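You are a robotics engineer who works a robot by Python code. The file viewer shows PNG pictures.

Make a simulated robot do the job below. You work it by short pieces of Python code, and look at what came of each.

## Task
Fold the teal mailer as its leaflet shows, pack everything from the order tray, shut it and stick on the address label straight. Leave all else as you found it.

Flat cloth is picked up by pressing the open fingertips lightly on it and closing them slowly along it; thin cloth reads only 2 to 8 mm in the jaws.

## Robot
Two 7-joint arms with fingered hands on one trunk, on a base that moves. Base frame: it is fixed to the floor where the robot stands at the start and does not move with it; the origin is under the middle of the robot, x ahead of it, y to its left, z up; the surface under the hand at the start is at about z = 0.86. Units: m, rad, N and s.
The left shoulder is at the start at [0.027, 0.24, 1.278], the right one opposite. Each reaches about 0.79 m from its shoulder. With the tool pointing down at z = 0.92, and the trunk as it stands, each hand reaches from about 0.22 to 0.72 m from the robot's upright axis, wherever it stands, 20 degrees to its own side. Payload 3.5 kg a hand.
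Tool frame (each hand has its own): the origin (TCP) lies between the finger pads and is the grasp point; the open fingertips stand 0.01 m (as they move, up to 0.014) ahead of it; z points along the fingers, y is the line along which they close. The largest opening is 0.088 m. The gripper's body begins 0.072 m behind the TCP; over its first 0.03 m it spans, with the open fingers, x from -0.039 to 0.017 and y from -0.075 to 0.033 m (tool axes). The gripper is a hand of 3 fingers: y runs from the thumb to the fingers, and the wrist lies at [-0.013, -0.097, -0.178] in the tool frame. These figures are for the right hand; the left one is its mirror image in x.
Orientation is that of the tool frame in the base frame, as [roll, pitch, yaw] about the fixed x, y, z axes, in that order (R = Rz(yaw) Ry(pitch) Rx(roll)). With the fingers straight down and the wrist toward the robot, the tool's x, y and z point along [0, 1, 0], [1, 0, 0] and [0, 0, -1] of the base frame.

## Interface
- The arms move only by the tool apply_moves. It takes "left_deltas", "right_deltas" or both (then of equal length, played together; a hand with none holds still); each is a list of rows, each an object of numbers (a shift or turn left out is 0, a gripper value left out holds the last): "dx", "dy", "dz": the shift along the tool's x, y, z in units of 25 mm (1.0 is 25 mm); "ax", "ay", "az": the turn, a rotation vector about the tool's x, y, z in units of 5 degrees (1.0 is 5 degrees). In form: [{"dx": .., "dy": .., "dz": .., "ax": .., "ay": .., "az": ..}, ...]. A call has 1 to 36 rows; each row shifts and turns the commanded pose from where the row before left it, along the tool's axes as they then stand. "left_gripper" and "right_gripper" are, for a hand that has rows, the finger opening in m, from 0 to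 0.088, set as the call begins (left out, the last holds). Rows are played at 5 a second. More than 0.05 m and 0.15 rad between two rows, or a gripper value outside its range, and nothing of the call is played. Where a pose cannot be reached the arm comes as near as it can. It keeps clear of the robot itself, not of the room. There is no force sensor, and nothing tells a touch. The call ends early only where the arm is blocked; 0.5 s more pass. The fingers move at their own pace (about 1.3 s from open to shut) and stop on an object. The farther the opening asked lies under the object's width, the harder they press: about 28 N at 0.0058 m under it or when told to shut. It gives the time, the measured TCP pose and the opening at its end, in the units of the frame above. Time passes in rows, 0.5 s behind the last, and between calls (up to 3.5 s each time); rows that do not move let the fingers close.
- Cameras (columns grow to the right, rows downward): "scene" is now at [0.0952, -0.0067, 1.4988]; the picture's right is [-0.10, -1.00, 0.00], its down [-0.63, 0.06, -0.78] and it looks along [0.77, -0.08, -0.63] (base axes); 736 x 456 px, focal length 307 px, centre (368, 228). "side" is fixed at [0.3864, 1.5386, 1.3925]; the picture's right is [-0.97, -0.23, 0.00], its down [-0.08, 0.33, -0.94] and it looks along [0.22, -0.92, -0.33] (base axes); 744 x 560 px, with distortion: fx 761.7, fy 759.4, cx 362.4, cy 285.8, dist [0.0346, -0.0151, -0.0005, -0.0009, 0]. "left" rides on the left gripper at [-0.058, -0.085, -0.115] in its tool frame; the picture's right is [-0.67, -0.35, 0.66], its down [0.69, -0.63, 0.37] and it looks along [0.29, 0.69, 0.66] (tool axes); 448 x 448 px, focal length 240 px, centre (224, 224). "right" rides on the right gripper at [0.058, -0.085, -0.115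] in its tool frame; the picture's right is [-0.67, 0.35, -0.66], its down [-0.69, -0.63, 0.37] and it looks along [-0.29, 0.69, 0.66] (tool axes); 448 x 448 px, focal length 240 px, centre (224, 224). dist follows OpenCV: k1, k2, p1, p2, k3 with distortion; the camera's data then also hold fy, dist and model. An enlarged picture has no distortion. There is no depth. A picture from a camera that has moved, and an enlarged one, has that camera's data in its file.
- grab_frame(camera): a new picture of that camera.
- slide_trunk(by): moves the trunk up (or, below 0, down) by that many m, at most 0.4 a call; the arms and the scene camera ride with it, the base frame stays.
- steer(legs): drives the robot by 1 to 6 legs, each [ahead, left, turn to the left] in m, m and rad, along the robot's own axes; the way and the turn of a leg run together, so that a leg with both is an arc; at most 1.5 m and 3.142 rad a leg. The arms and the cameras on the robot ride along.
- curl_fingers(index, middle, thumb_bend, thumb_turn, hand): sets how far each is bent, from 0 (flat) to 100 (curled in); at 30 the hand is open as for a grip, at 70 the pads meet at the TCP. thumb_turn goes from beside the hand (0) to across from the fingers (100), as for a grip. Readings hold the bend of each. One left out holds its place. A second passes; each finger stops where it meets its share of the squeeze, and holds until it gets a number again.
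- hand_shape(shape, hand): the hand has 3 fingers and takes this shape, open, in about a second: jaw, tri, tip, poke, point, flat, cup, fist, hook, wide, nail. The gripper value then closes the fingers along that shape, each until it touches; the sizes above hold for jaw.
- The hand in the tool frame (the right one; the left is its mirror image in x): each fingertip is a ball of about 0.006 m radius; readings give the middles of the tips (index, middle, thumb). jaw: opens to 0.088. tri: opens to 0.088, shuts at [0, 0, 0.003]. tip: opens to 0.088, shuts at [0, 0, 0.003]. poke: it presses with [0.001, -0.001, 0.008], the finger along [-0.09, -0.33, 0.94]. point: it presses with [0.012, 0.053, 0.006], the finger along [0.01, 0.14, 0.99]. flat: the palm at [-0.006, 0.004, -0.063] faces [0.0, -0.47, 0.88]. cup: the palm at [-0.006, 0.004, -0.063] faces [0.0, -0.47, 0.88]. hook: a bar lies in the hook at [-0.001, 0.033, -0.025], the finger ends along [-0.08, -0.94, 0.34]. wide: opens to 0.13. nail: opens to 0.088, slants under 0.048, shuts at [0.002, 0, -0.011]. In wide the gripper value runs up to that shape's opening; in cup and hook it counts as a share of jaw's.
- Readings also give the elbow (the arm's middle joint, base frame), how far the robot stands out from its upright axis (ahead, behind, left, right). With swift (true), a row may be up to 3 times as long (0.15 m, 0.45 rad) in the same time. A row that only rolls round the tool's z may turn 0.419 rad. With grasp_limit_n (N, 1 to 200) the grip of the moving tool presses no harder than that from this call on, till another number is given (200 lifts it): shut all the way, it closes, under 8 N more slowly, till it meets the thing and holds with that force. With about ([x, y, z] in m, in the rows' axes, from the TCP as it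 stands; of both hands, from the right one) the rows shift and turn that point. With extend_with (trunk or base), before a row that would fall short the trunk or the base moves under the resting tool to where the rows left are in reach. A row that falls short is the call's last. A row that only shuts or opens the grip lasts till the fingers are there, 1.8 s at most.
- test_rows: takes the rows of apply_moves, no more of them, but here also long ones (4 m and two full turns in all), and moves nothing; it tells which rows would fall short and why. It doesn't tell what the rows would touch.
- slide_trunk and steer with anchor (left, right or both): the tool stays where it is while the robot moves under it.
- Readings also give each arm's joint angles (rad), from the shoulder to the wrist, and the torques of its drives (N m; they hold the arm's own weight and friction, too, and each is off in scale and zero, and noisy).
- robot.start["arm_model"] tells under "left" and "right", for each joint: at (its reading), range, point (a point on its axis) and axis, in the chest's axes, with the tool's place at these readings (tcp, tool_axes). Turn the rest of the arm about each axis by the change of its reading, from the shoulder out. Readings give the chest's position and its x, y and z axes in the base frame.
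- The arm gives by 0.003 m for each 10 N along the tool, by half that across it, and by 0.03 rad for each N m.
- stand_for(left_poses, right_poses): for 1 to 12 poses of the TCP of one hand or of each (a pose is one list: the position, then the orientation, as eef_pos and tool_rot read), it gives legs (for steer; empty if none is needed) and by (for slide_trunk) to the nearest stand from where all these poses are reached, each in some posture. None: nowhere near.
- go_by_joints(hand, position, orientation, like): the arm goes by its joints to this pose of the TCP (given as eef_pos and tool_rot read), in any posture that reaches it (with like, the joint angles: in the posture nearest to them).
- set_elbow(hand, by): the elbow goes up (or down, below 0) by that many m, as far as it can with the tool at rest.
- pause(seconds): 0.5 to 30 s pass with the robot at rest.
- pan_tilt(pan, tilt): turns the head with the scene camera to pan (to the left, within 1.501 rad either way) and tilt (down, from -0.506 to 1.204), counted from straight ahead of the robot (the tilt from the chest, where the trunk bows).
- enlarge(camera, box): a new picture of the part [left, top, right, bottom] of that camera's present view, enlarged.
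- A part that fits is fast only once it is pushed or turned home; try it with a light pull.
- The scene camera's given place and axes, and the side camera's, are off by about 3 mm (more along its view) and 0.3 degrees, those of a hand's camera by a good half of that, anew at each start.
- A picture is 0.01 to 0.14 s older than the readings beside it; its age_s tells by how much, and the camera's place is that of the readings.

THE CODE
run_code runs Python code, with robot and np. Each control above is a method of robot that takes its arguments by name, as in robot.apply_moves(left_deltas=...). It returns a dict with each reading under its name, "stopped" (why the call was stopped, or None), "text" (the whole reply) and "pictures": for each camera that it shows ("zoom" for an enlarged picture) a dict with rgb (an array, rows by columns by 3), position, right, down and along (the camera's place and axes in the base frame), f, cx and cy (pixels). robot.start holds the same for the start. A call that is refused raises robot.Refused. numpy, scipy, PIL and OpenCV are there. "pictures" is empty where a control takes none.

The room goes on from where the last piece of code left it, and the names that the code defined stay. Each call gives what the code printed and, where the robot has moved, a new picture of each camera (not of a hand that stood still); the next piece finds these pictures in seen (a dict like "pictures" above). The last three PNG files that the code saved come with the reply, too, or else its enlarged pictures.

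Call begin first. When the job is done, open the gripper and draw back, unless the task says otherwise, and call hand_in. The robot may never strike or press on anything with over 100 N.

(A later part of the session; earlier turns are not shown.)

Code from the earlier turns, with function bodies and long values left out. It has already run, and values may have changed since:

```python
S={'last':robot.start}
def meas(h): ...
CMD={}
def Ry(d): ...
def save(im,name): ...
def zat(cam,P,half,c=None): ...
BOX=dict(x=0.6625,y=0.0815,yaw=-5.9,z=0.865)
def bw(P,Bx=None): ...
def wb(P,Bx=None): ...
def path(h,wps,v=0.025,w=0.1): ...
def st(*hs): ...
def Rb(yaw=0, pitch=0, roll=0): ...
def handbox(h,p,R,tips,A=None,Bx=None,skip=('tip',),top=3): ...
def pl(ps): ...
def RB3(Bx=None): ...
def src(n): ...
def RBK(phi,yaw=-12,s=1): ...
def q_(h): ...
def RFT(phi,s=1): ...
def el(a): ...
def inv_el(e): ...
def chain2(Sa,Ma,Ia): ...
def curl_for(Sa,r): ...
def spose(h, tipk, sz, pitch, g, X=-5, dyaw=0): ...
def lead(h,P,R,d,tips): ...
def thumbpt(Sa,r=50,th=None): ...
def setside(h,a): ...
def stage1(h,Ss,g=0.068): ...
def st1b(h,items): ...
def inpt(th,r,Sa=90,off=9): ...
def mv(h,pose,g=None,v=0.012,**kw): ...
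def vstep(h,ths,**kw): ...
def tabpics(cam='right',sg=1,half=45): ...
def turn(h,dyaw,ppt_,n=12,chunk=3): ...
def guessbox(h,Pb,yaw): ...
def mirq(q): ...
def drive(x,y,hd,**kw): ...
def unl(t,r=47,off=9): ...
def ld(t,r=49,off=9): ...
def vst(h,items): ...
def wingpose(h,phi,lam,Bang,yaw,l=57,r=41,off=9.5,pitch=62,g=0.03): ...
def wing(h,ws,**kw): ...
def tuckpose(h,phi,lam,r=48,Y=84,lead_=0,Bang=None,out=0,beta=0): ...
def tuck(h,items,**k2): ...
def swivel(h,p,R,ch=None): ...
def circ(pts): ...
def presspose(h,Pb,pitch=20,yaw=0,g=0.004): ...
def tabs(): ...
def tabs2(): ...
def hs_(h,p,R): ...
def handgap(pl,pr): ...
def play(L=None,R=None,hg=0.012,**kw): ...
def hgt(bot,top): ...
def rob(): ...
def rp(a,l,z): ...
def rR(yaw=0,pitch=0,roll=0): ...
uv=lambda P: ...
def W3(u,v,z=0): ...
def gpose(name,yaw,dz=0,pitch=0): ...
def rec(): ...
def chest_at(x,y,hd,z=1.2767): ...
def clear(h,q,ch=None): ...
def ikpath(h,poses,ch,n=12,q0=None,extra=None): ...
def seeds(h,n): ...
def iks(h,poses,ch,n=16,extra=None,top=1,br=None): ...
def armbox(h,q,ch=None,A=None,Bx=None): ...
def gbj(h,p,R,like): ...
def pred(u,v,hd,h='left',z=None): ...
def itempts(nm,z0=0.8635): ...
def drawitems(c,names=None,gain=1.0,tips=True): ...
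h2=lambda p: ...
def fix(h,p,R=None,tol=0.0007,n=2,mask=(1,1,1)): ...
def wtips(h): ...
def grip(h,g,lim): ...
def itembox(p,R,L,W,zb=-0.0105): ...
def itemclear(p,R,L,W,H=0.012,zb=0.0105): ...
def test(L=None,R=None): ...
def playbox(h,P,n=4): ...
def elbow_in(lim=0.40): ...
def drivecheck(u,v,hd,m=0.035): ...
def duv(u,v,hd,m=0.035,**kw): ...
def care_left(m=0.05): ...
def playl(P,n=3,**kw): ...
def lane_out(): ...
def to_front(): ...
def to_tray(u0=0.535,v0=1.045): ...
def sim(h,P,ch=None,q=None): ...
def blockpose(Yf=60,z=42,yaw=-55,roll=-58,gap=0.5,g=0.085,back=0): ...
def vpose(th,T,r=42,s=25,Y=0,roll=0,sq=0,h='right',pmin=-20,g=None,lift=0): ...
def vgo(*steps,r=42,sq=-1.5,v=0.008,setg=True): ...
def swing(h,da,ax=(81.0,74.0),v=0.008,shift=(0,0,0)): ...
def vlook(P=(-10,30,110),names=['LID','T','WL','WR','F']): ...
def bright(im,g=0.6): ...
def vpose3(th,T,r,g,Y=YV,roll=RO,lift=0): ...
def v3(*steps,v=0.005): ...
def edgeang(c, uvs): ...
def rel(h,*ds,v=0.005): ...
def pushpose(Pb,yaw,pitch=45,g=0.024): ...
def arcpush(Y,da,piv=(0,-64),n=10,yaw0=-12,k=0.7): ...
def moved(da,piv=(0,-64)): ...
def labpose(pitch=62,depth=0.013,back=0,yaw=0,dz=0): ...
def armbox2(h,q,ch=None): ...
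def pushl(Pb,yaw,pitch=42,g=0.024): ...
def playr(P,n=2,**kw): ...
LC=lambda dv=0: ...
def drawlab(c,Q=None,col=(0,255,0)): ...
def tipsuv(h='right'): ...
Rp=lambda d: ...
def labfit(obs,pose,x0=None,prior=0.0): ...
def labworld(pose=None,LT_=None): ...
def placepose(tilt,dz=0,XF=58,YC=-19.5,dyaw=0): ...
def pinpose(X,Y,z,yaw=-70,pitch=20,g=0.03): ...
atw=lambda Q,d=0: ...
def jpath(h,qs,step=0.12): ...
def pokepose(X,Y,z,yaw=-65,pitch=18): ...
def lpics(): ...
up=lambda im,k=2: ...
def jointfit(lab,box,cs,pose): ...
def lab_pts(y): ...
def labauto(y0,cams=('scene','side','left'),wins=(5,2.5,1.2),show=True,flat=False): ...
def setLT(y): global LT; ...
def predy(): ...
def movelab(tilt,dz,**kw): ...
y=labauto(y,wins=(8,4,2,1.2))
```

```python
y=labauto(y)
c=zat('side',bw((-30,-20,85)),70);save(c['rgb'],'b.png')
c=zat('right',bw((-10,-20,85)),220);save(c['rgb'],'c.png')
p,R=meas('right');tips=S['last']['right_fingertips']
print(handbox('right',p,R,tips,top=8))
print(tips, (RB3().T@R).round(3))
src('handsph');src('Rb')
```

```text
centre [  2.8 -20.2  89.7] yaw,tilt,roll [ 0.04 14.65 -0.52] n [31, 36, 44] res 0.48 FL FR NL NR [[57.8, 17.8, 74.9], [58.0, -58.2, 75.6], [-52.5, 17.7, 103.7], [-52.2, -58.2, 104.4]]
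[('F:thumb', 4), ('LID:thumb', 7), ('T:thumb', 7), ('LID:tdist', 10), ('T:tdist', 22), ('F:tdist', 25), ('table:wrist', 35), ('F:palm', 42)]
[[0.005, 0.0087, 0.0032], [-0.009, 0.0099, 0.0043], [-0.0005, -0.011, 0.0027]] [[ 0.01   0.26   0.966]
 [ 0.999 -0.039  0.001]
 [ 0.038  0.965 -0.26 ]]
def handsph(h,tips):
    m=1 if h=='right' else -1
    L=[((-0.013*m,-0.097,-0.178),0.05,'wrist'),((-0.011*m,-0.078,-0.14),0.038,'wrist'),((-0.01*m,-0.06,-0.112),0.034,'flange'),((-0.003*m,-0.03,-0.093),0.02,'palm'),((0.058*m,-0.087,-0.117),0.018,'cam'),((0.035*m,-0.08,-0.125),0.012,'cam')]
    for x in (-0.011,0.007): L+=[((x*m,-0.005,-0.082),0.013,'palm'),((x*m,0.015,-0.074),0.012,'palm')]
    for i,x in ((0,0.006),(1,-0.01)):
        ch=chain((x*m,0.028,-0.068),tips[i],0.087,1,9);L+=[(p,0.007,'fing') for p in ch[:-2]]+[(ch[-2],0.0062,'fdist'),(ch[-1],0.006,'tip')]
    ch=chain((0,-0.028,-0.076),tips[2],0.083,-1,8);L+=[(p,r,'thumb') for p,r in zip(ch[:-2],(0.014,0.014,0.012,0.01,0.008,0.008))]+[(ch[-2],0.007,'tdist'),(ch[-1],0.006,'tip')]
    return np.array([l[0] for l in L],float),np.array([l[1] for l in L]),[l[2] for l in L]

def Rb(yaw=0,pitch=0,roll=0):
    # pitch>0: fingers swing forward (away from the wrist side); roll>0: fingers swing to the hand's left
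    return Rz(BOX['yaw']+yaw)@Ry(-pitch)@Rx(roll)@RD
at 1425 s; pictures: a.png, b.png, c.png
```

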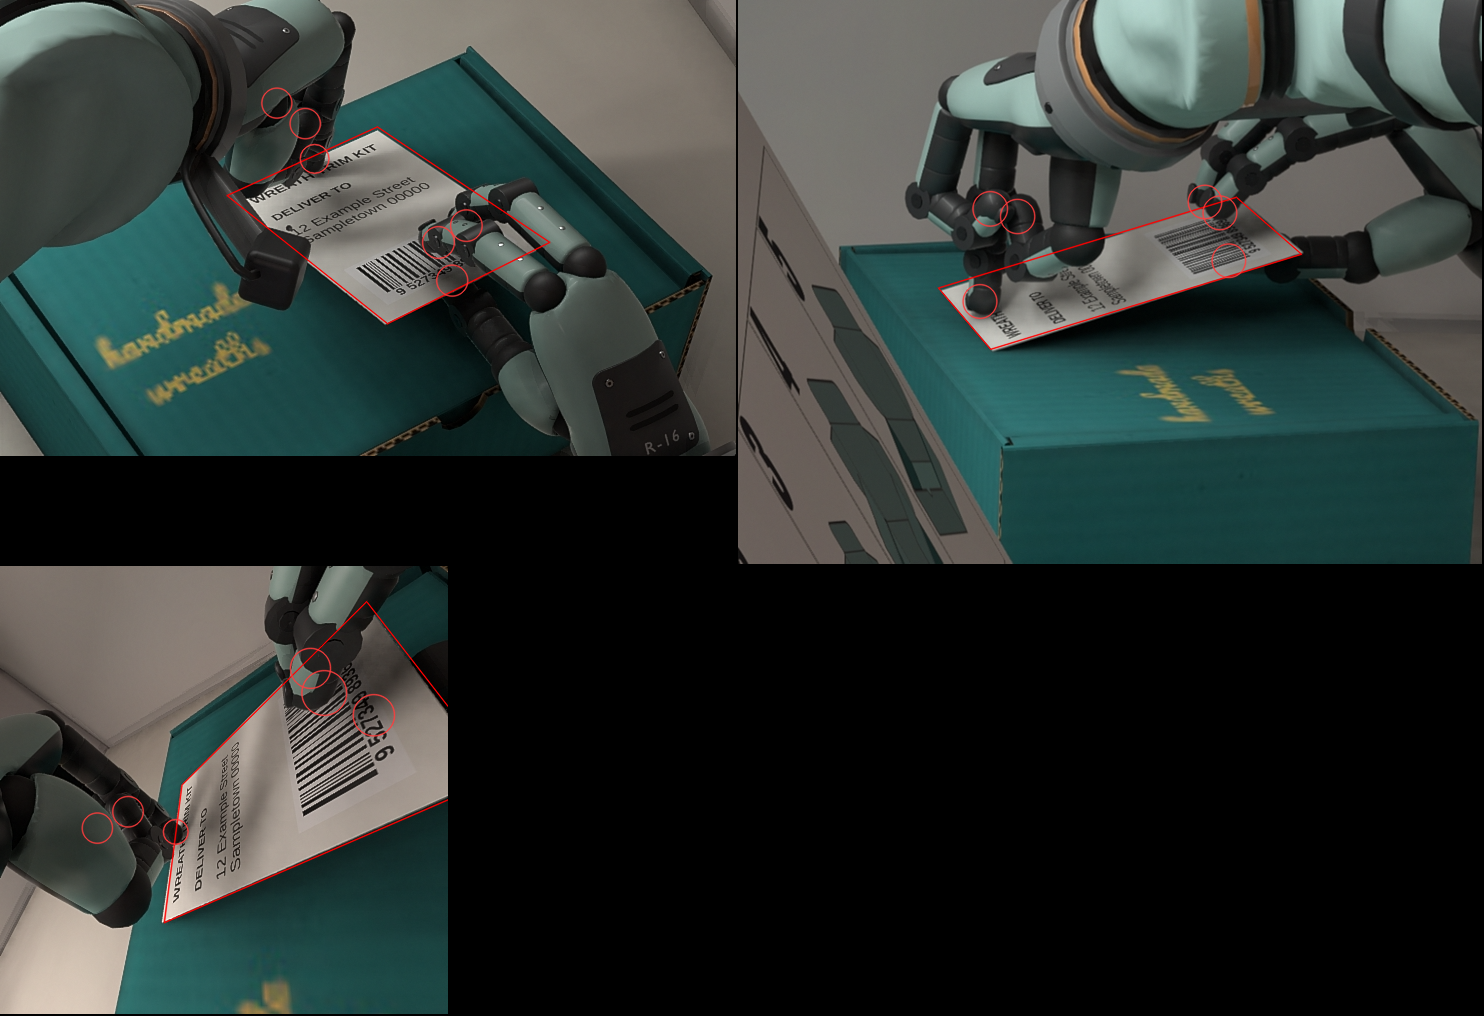

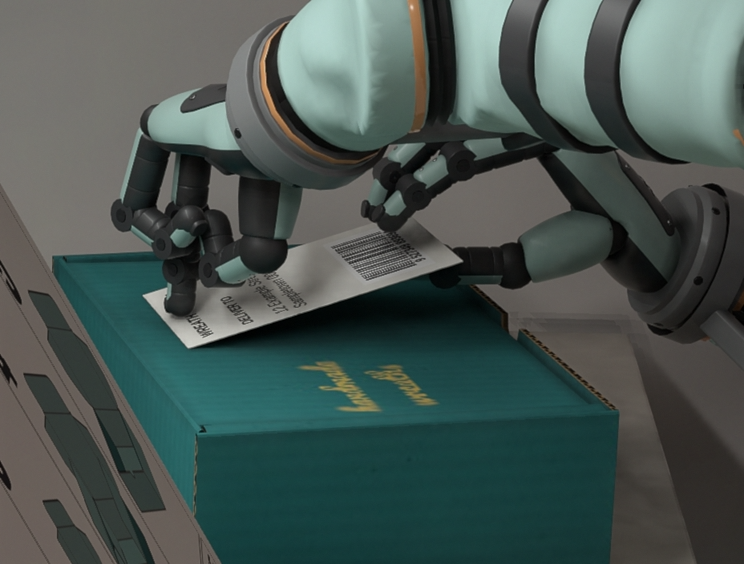

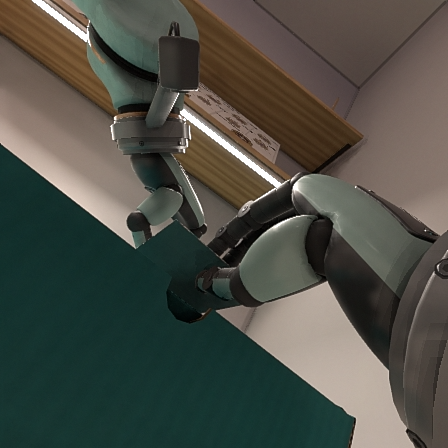

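```python
rel('right',(-9,0,0),v=0.002)
st()
y=labauto(y)
```

```text
left box [ 52.6 -18.8  83.1] m-cmd [-1.1 -0.1  0.5] rot [-0.  -0.1  0.1] w 0.0 [71.0, 93.0, 100.0, 100.0] tips [[51.2, -20.4, 80.8], [54.0, -2.6, 119.4], [42.5, -8.7, 114.6]] wall 0.226 leaf 0.214
right box [-45.4 -23.4 102.6] m-cmd [ 2.2 -0.2 -0.7] rot [ 0.2 -0.   0. ] w 0.0088 [67.0, 66.0, 66.0, 100.0] tips [[-40.0, -18.7, 110.4], [-38.8, -32.7, 110.7], [-46.5, -23.0, 92.0]] wall 0.117 leaf 0.404
centre [  2.3 -19.9  89.1] yaw,tilt,roll [-0.21 14.14 -0.62] n [33, 35, 43] res 0.53 FL FR NL NR [[57.6, 17.9, 74.8], [57.6, -58.1, 75.6], [-52.9, 18.3, 102.7], [-53.0, -57.7, 103.5]]
at 1427 s; pictures: scene, right, side, a.png
```

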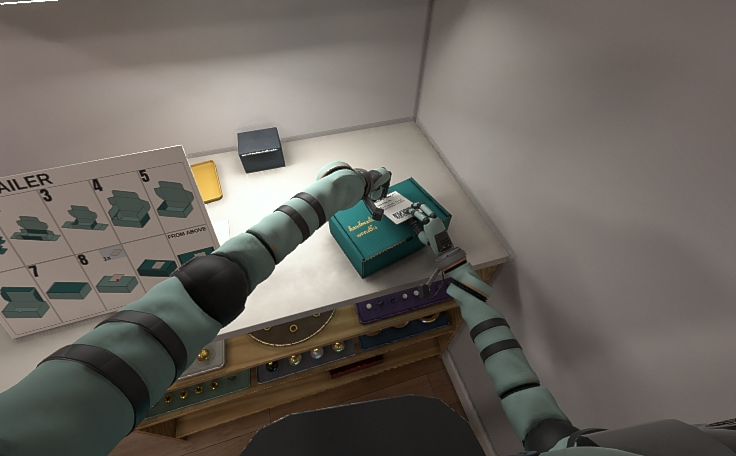

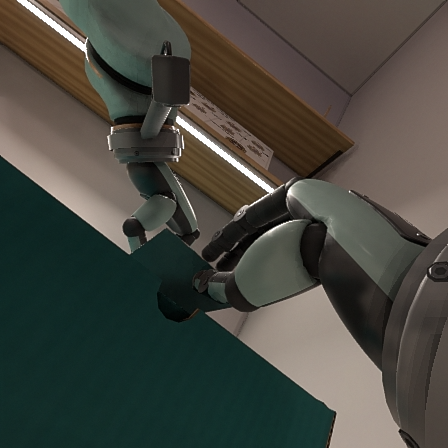

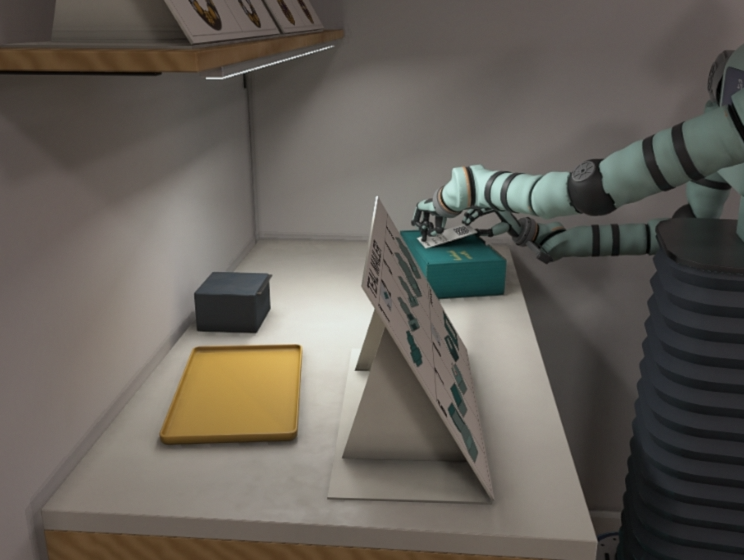

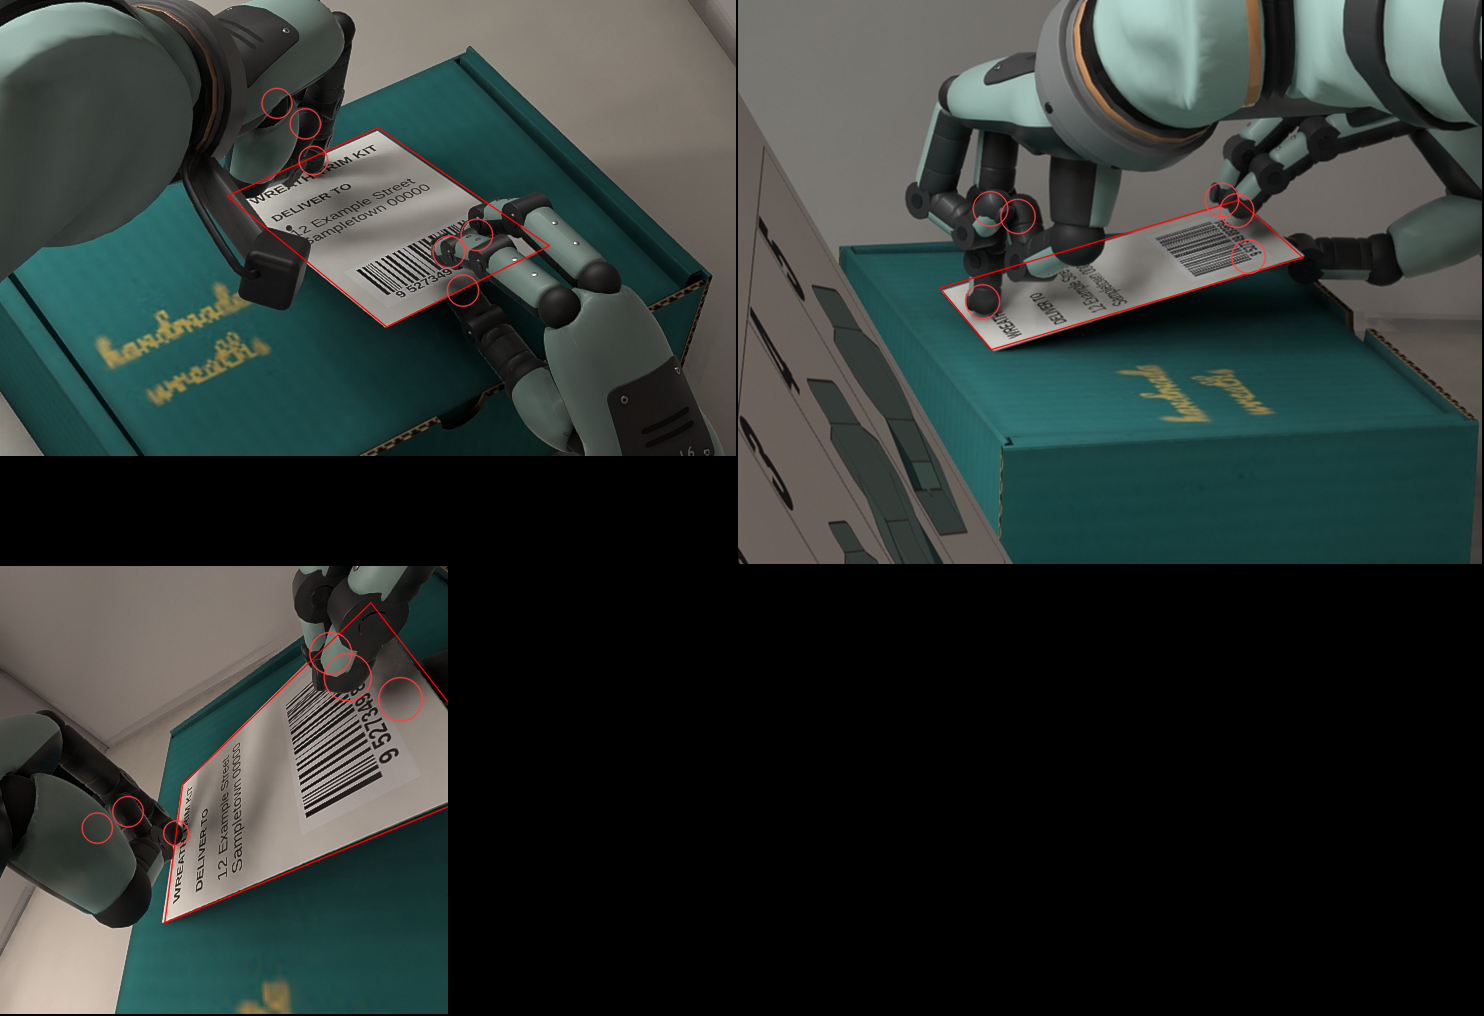

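```python
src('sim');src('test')
tips=S['last']['right_fingertips']
def thumbpose(X,Y,z,pitch):
    R=Rb(0,pitch,-2.2*0);return bw((X,Y,z))-R@np.array(tips[2]),R
p0,R0=CMD['right']
def thumbpose(X,Y,z,dp):
    R=RB3()@Ry(dp)@RB3().T@R0;return bw((X,Y,z))-R@np.array(tips[2]),R
print(wb(p0+R0@np.array(tips[2])))
for X,z,dp in [(-49,88,5),(-50,84,10),(-50,81,14),(-50,80,18),(-70,83,14)]:
    p,R=thumbpose(X,-23,z,dp);print(X,z,dp,(RB3().T@R)[:,2].round(2),handbox('right',p,R,tips,top=4),round(handgap(CMD['left'],(p,R)),3))
```

```text
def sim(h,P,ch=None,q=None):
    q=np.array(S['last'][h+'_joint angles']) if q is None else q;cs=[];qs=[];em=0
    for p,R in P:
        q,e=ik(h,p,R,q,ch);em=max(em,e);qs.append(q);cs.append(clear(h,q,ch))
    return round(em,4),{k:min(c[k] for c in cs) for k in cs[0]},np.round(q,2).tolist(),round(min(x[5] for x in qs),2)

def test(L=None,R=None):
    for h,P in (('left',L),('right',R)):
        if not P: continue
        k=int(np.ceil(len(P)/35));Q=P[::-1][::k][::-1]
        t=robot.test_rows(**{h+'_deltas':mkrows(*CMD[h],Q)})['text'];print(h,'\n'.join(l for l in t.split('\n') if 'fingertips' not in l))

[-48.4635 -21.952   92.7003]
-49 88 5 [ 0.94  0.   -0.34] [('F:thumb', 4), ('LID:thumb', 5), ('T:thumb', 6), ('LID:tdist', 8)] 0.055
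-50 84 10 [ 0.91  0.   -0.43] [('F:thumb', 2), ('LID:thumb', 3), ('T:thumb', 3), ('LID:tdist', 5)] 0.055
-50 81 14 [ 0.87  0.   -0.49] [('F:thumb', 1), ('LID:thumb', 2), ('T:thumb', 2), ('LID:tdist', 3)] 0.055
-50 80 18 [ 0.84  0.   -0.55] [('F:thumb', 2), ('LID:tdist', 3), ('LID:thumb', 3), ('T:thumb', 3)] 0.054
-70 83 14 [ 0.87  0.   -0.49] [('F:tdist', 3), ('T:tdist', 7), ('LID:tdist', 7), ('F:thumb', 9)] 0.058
at 1427 s; pictures: none, as the robot has not moved
```

```python
W=[thumbpose(-48.5,-22,90,7),thumbpose(-49,-22,85,17)]
for w in W: print(handbox('right',*w,tips,top=3))
P=path('right',W,v=0.002,w=0.025);print(len(P),sim('right',P))
pl,Rl=CMD['left']
n=len(P);PL=[(pl+np.array([0,0,-0.0008*(i+1)/n]),Rl) for i in range(n)]
test(R=P)
```

```text
[('F:thumb', 6), ('LID:thumb', 8), ('T:thumb', 8)]
[('F:thumb', 6), ('LID:thumb', 7), ('LID:tdist', 7)]
12 (np.float64(0.0), {'wall': 0.075, 'leaf': 0.403, 'shelf': 0.408, 'back': 0.5, 'tab': 0.041}, [0.08, 0.36, -0.28, 1.65, -0.61, 0.11, 0.95], np.float64(0.11))
right every row is in reach
at 1427 s; pictures: scene, side
```

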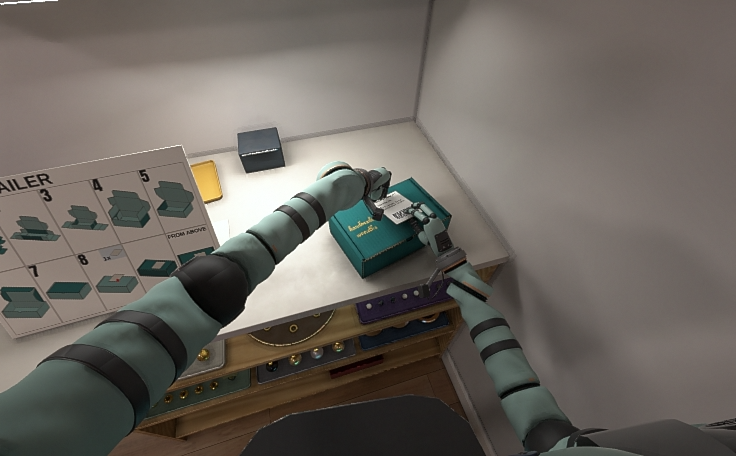

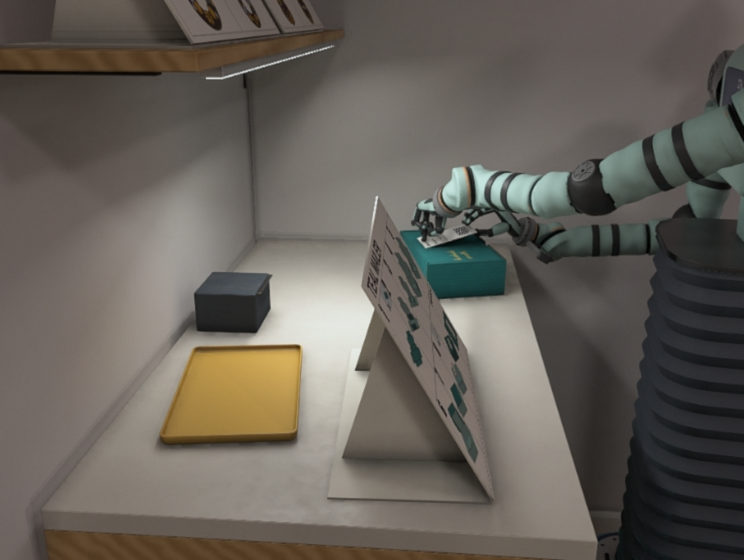

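```python
play(L=PL,R=P,chunk=4)
st()
y0=y.copy();y0[2]-=3;y0[4]-=3
y=labauto(y0,wins=(6,3,1.2))
```

```text
left box [ 52.7 -19.1  81.4] m-cmd [-0.9 -0.3 -0.4] rot [-0.  -0.1  0.1] w 0.0 [71.0, 93.0, 100.0, 100.0] tips [[51.4, -20.6, 79.1], [54.1, -2.9, 117.7], [42.6, -9.0, 112.9]] wall 0.224 leaf 0.214
right box [-45.  -24.   94.2] m-cmd [ 0.5 -1.5 -0.6] rot [-0.   0.1 -0.2] w 0.0088 [67.0, 66.0, 66.0, 100.0] tips [[-37.2, -19.7, 101.3], [-36.3, -33.4, 100.0], [-49.2, -23.6, 84.4]] wall 0.073 leaf 0.413
centre [  0.1 -21.5  84.5] yaw,tilt,roll [-0.67  9.66 -0.61] n [32, 41, 44] res 0.67 FL FR NL NR [[56.7, 15.8, 74.5], [56.0, -60.2, 75.3], [-55.7, 17.1, 93.7], [-56.4, -58.9, 94.5]]
at 1430 s; pictures: scene, right, side, a.png
```

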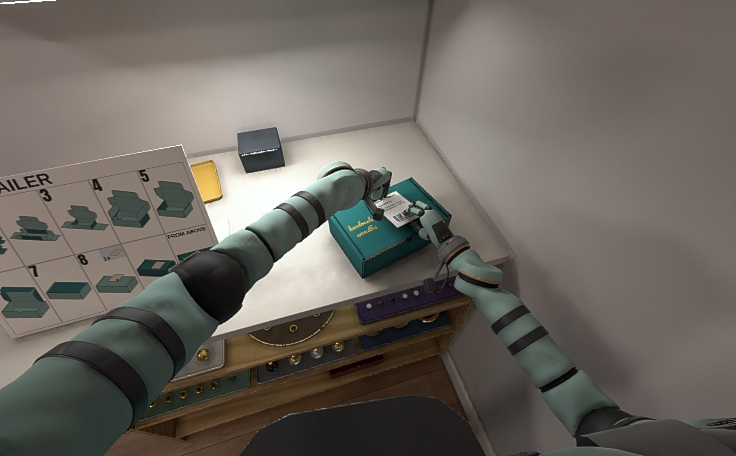

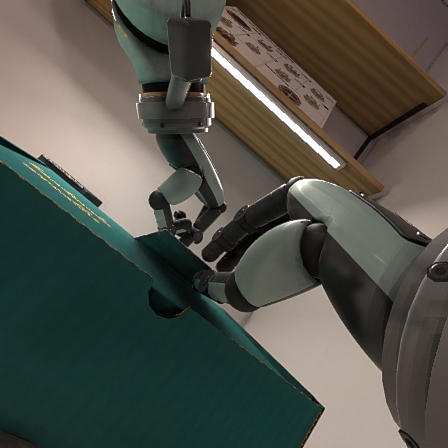

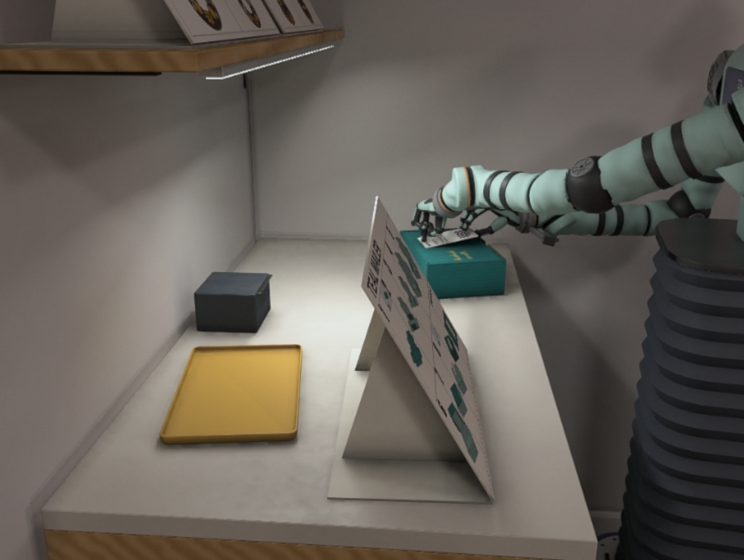

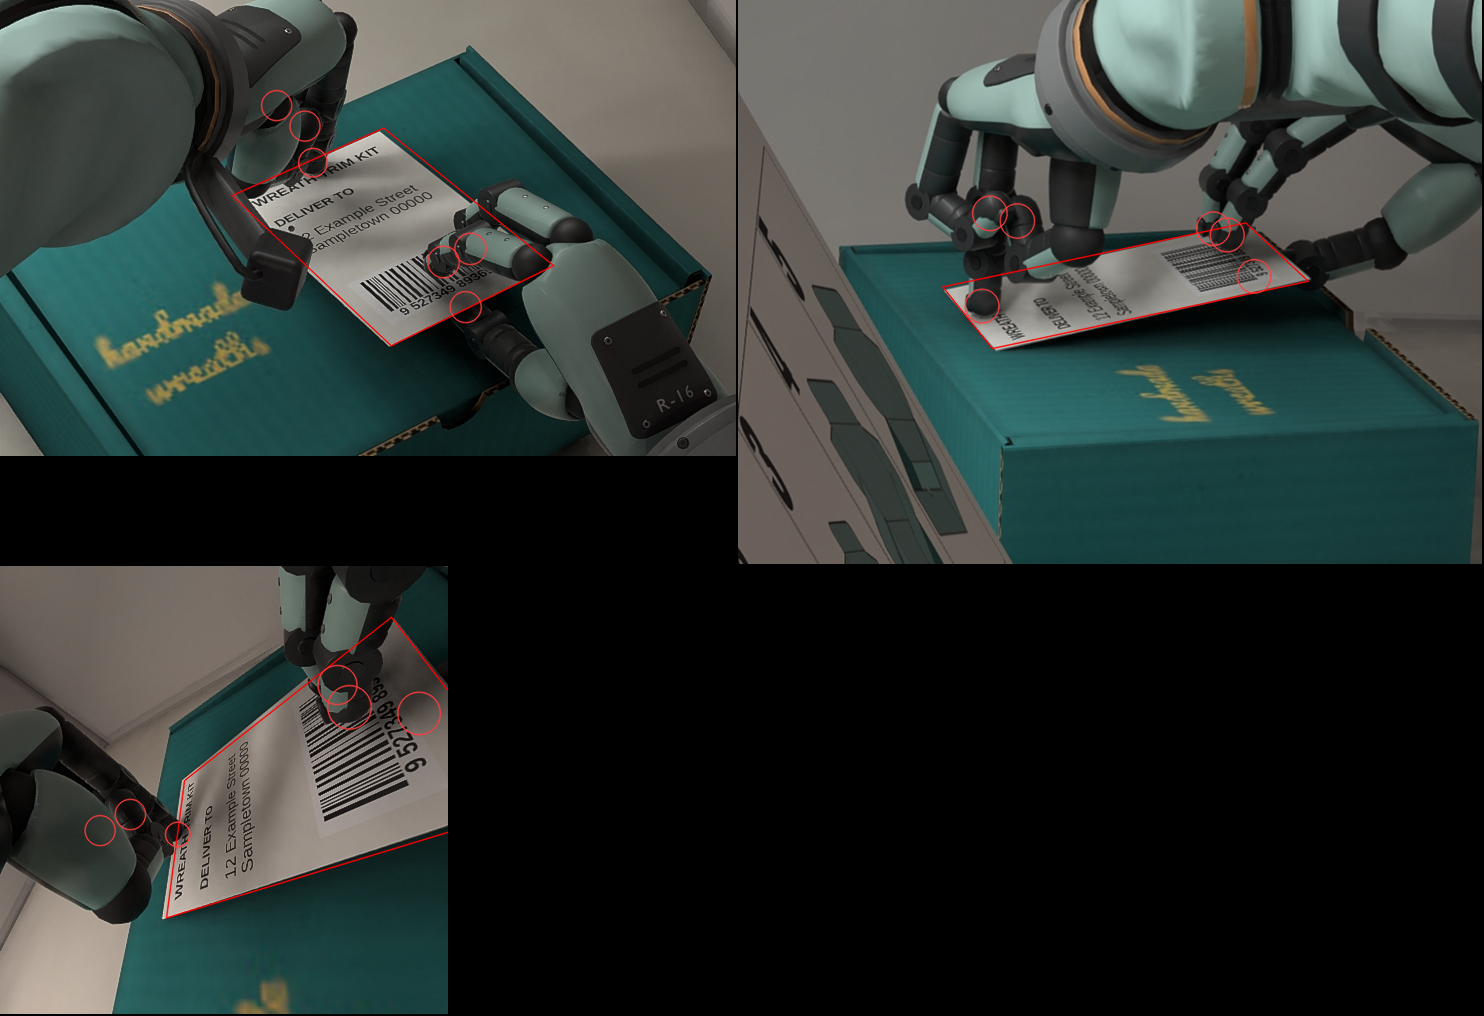

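```python
rel('left',(0,0,-1.5),v=0.001)
st('left')
rel('right',(-5,-0.5,0),v=0.001)
st()
y=labauto(y,wins=(4,2,1.2))
```

```text
left box [ 53.1 -20.1  80. ] m-cmd [-0.1 -1.1 -0.3] rot [-0.  -0.1  0.1] w 0.0 [71.0, 93.0, 100.0, 100.0] tips [[52.7, -22.7, 77.0], [54.5, -3.9, 116.3], [43.0, -10.0, 111.5]] wall 0.224 leaf 0.214
left box [ 53.1 -19.9  79.9] m-cmd [-0.2 -0.9 -0.4] rot [-0.  -0.1  0.1] w 0.0 [71.0, 93.0, 100.0, 100.0] tips [[52.7, -22.5, 76.9], [54.5, -3.7, 116.2], [43.0, -9.8, 111.4]] wall 0.224 leaf 0.214
right box [-49.6 -24.4  93.6] m-cmd [ 0.8 -1.3 -1.2] rot [-0.2  0.  -0.3] w 0.0088 [67.0, 66.0, 66.0, 100.0] tips [[-41.8, -20.1, 100.7], [-41.0, -33.8, 99.4], [-53.8, -24.0, 83.8]] wall 0.073 leaf 0.414
centre [  0.1 -19.3  84.4] yaw,tilt,roll [ 0.01  9.5  -0.43] n [31, 42, 43] res 0.12 FL FR NL NR [[56.3, 18.7, 74.7], [56.4, -57.3, 75.3], [-56.2, 18.6, 93.5], [-56.0, -57.3, 94.1]]
at 1432 s; pictures: scene, right, side, a.png
```

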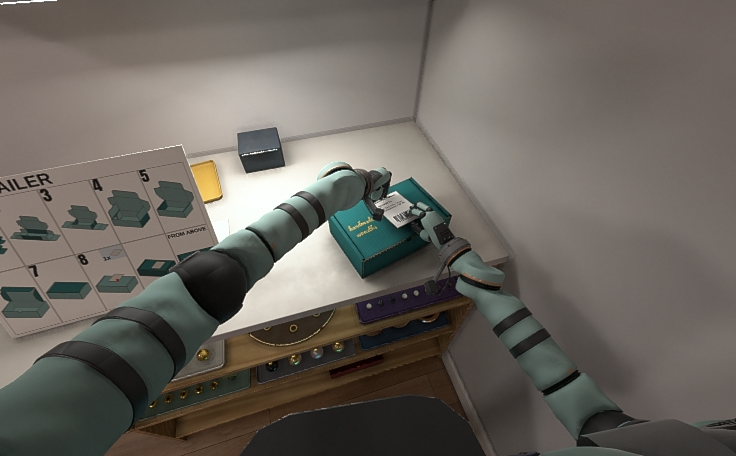

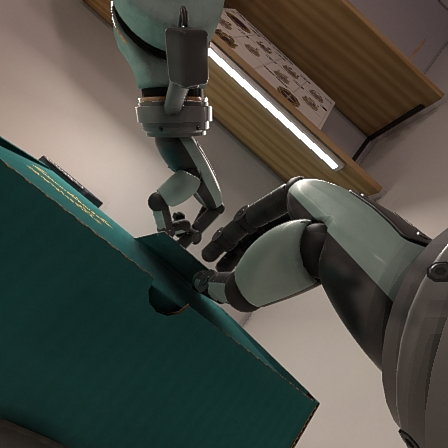

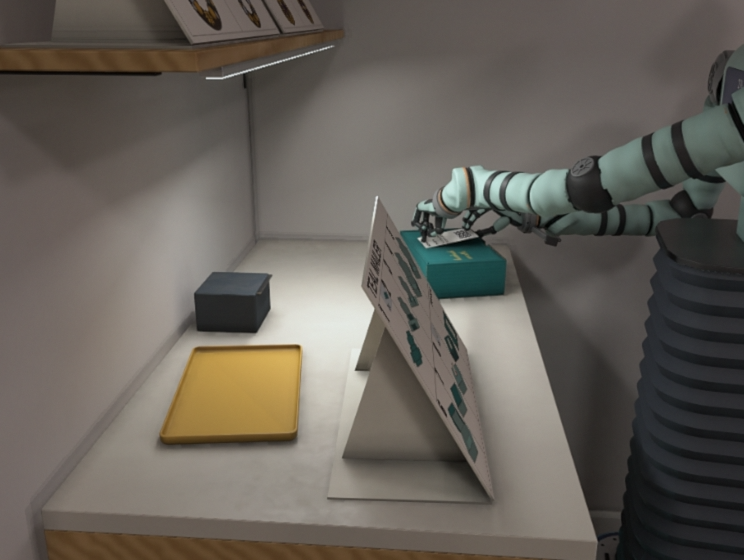

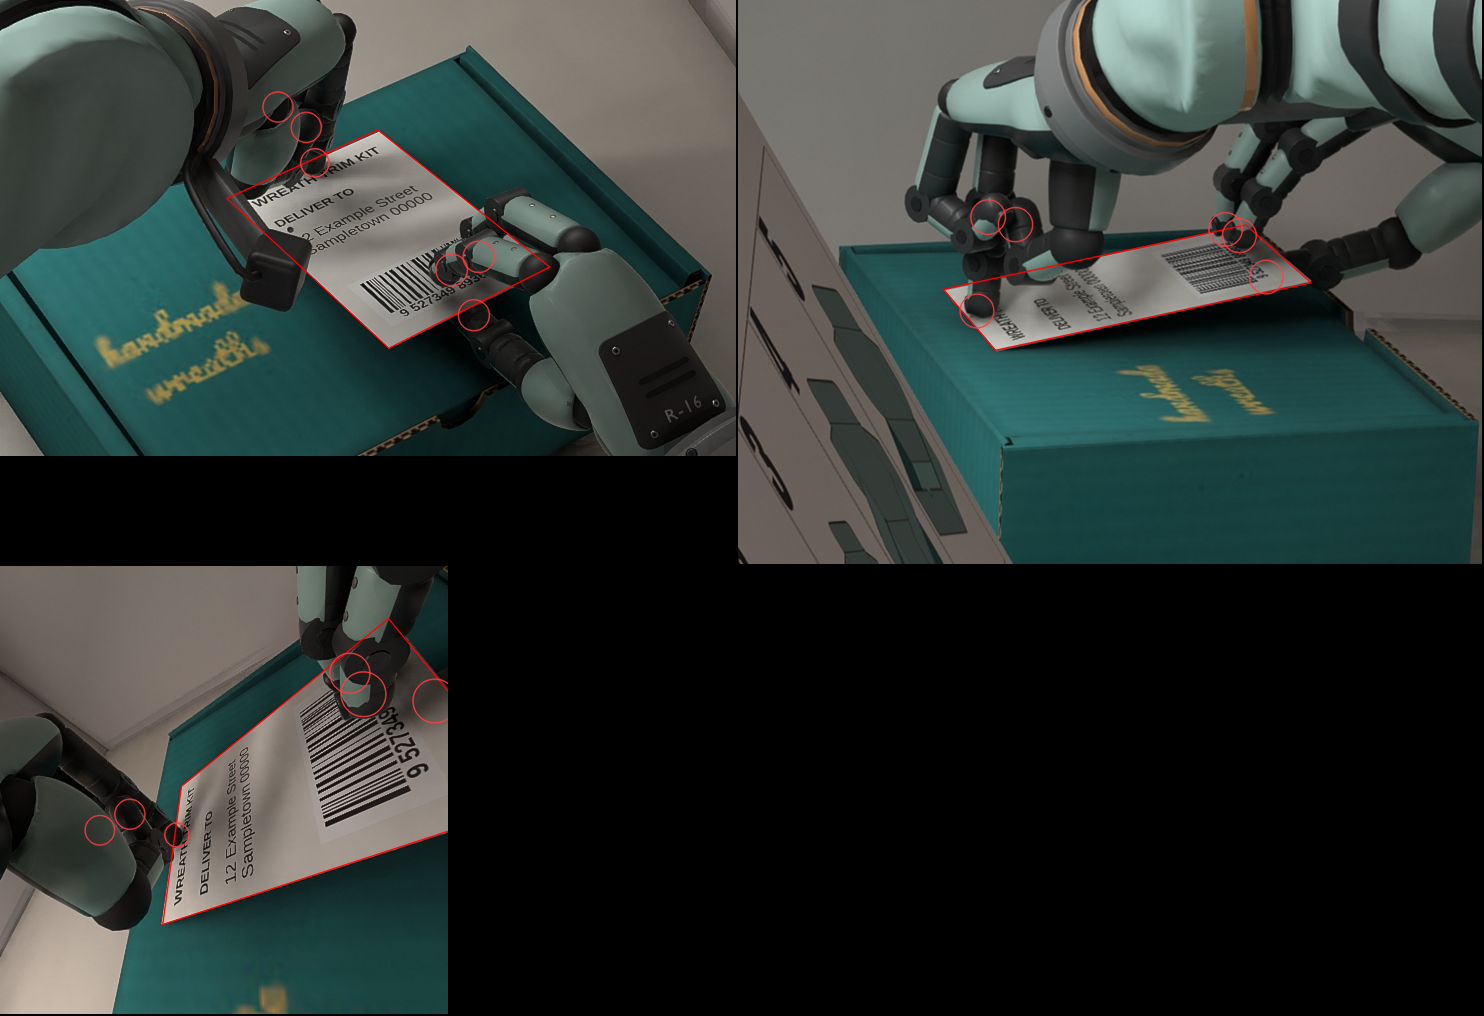

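```python
rel('right',(-6,0,0),v=0.001)
st()
y0=y.copy()
y=labauto(y0,wins=(6,3,1.2))
```

```text
left box [ 53.5 -20.1  79.7] m-cmd [ 0.2 -1.  -0.6] rot [-0.  -0.1  0.1] w 0.0 [71.0, 93.0, 100.0, 100.0] tips [[52.1, -22.0, 76.9], [54.8, -4.0, 116.0], [43.3, -10.1, 111.2]] wall 0.225 leaf 0.214
right box [-54.5 -23.7  94.8] m-cmd [ 1.6 -0.2  0. ] rot [-0.1  0.2 -0.2] w 0.0088 [67.0, 66.0, 66.0, 100.0] tips [[-46.7, -19.4, 101.9], [-45.8, -33.1, 100.6], [-58.7, -23.3, 85.0]] wall 0.07 leaf 0.417
centre [  0.1 -19.5  83.9] yaw,tilt,roll [ 0.07  9.03 -0.44] n [35, 45, 44] res 0.13 FL FR NL NR [[56.3, 18.6, 74.7], [56.5, -57.4, 75.3], [-56.3, 18.5, 92.6], [-56.1, -57.5, 93.2]]
at 1434 s; pictures: scene, right, side, a.png
```

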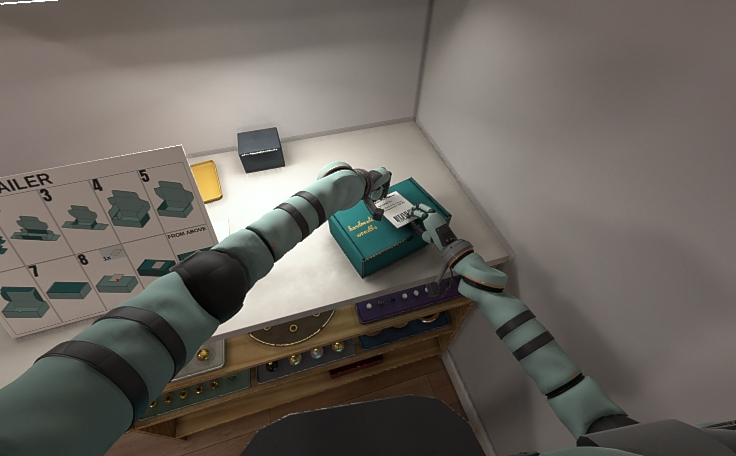

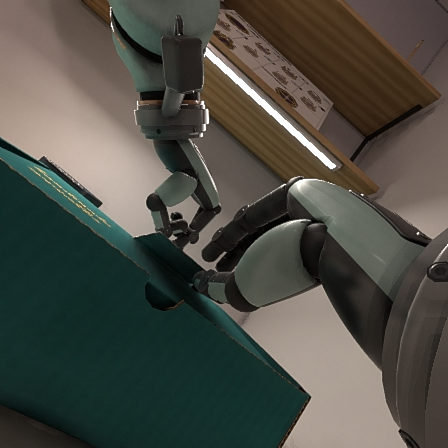

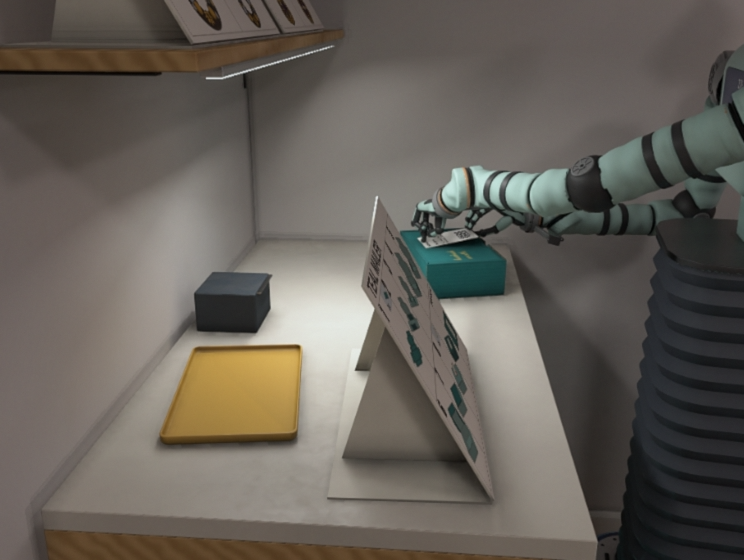

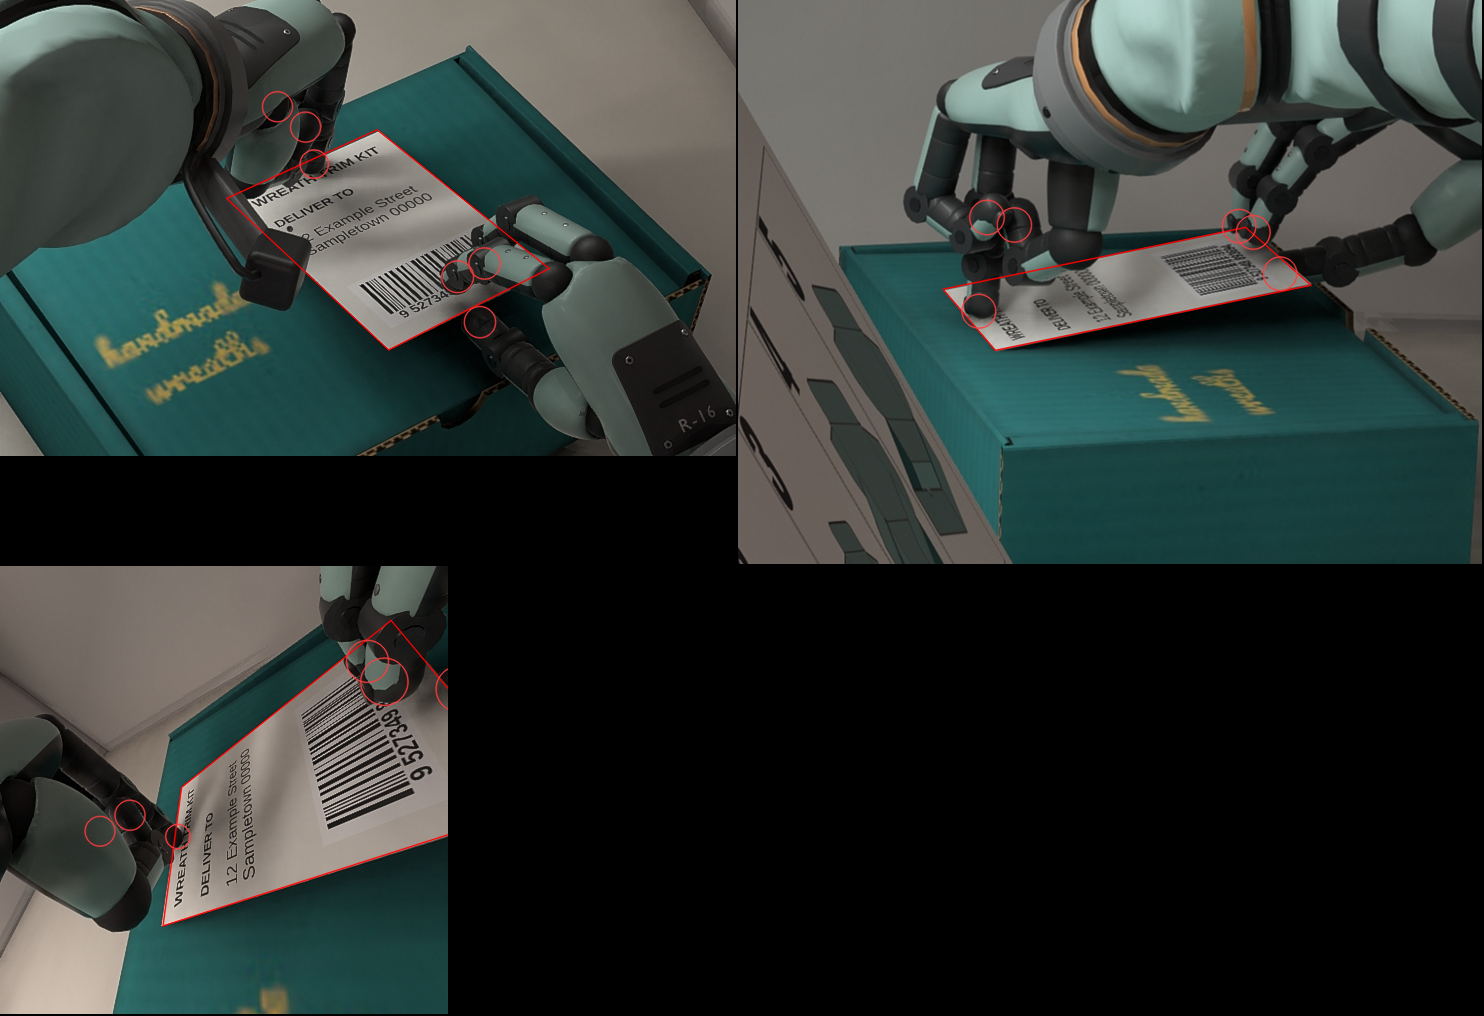

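```python
rel('right',(-12,0,0),v=0.001)
st()
y=labauto(np.array([0,-19.5,72.5,0,-2.3,-0.4]),wins=(8,4,2,1.2))
```

```text
elbow 0.069 -> 0.102
left box [ 53.1 -19.5  81.3] m-cmd [-0.4 -0.6  1. ] rot [-0.  -0.1  0.1] w 0.0 [70.0, 93.0, 100.0, 100.0] tips [[53.3, -21.6, 79.0], [54.4, -3.4, 117.6], [42.9, -9.4, 112.8]] wall 0.225 leaf 0.213
right box [-65.4 -22.4  95. ] m-cmd [2.  1.4 0.2] rot [-0.   0.1 -0.2] w 0.0089 [67.0, 66.0, 66.0, 100.0] tips [[-57.6, -18.1, 102.1], [-56.7, -31.8, 100.8], [-69.6, -22.0, 85.2]] wall 0.102 leaf 0.42
centre [ -1.2 -19.6  73.3] yaw,tilt,roll [-0.32 -1.76 -0.32] n [39, 60, 45] res 0.2 FL FR NL NR [[56.0, 18.1, 74.9], [55.5, -57.9, 75.3], [-58.0, 18.7, 71.4], [-58.4, -57.3, 71.8]]
at 1439 s; pictures: scene, right, side, a.png
```

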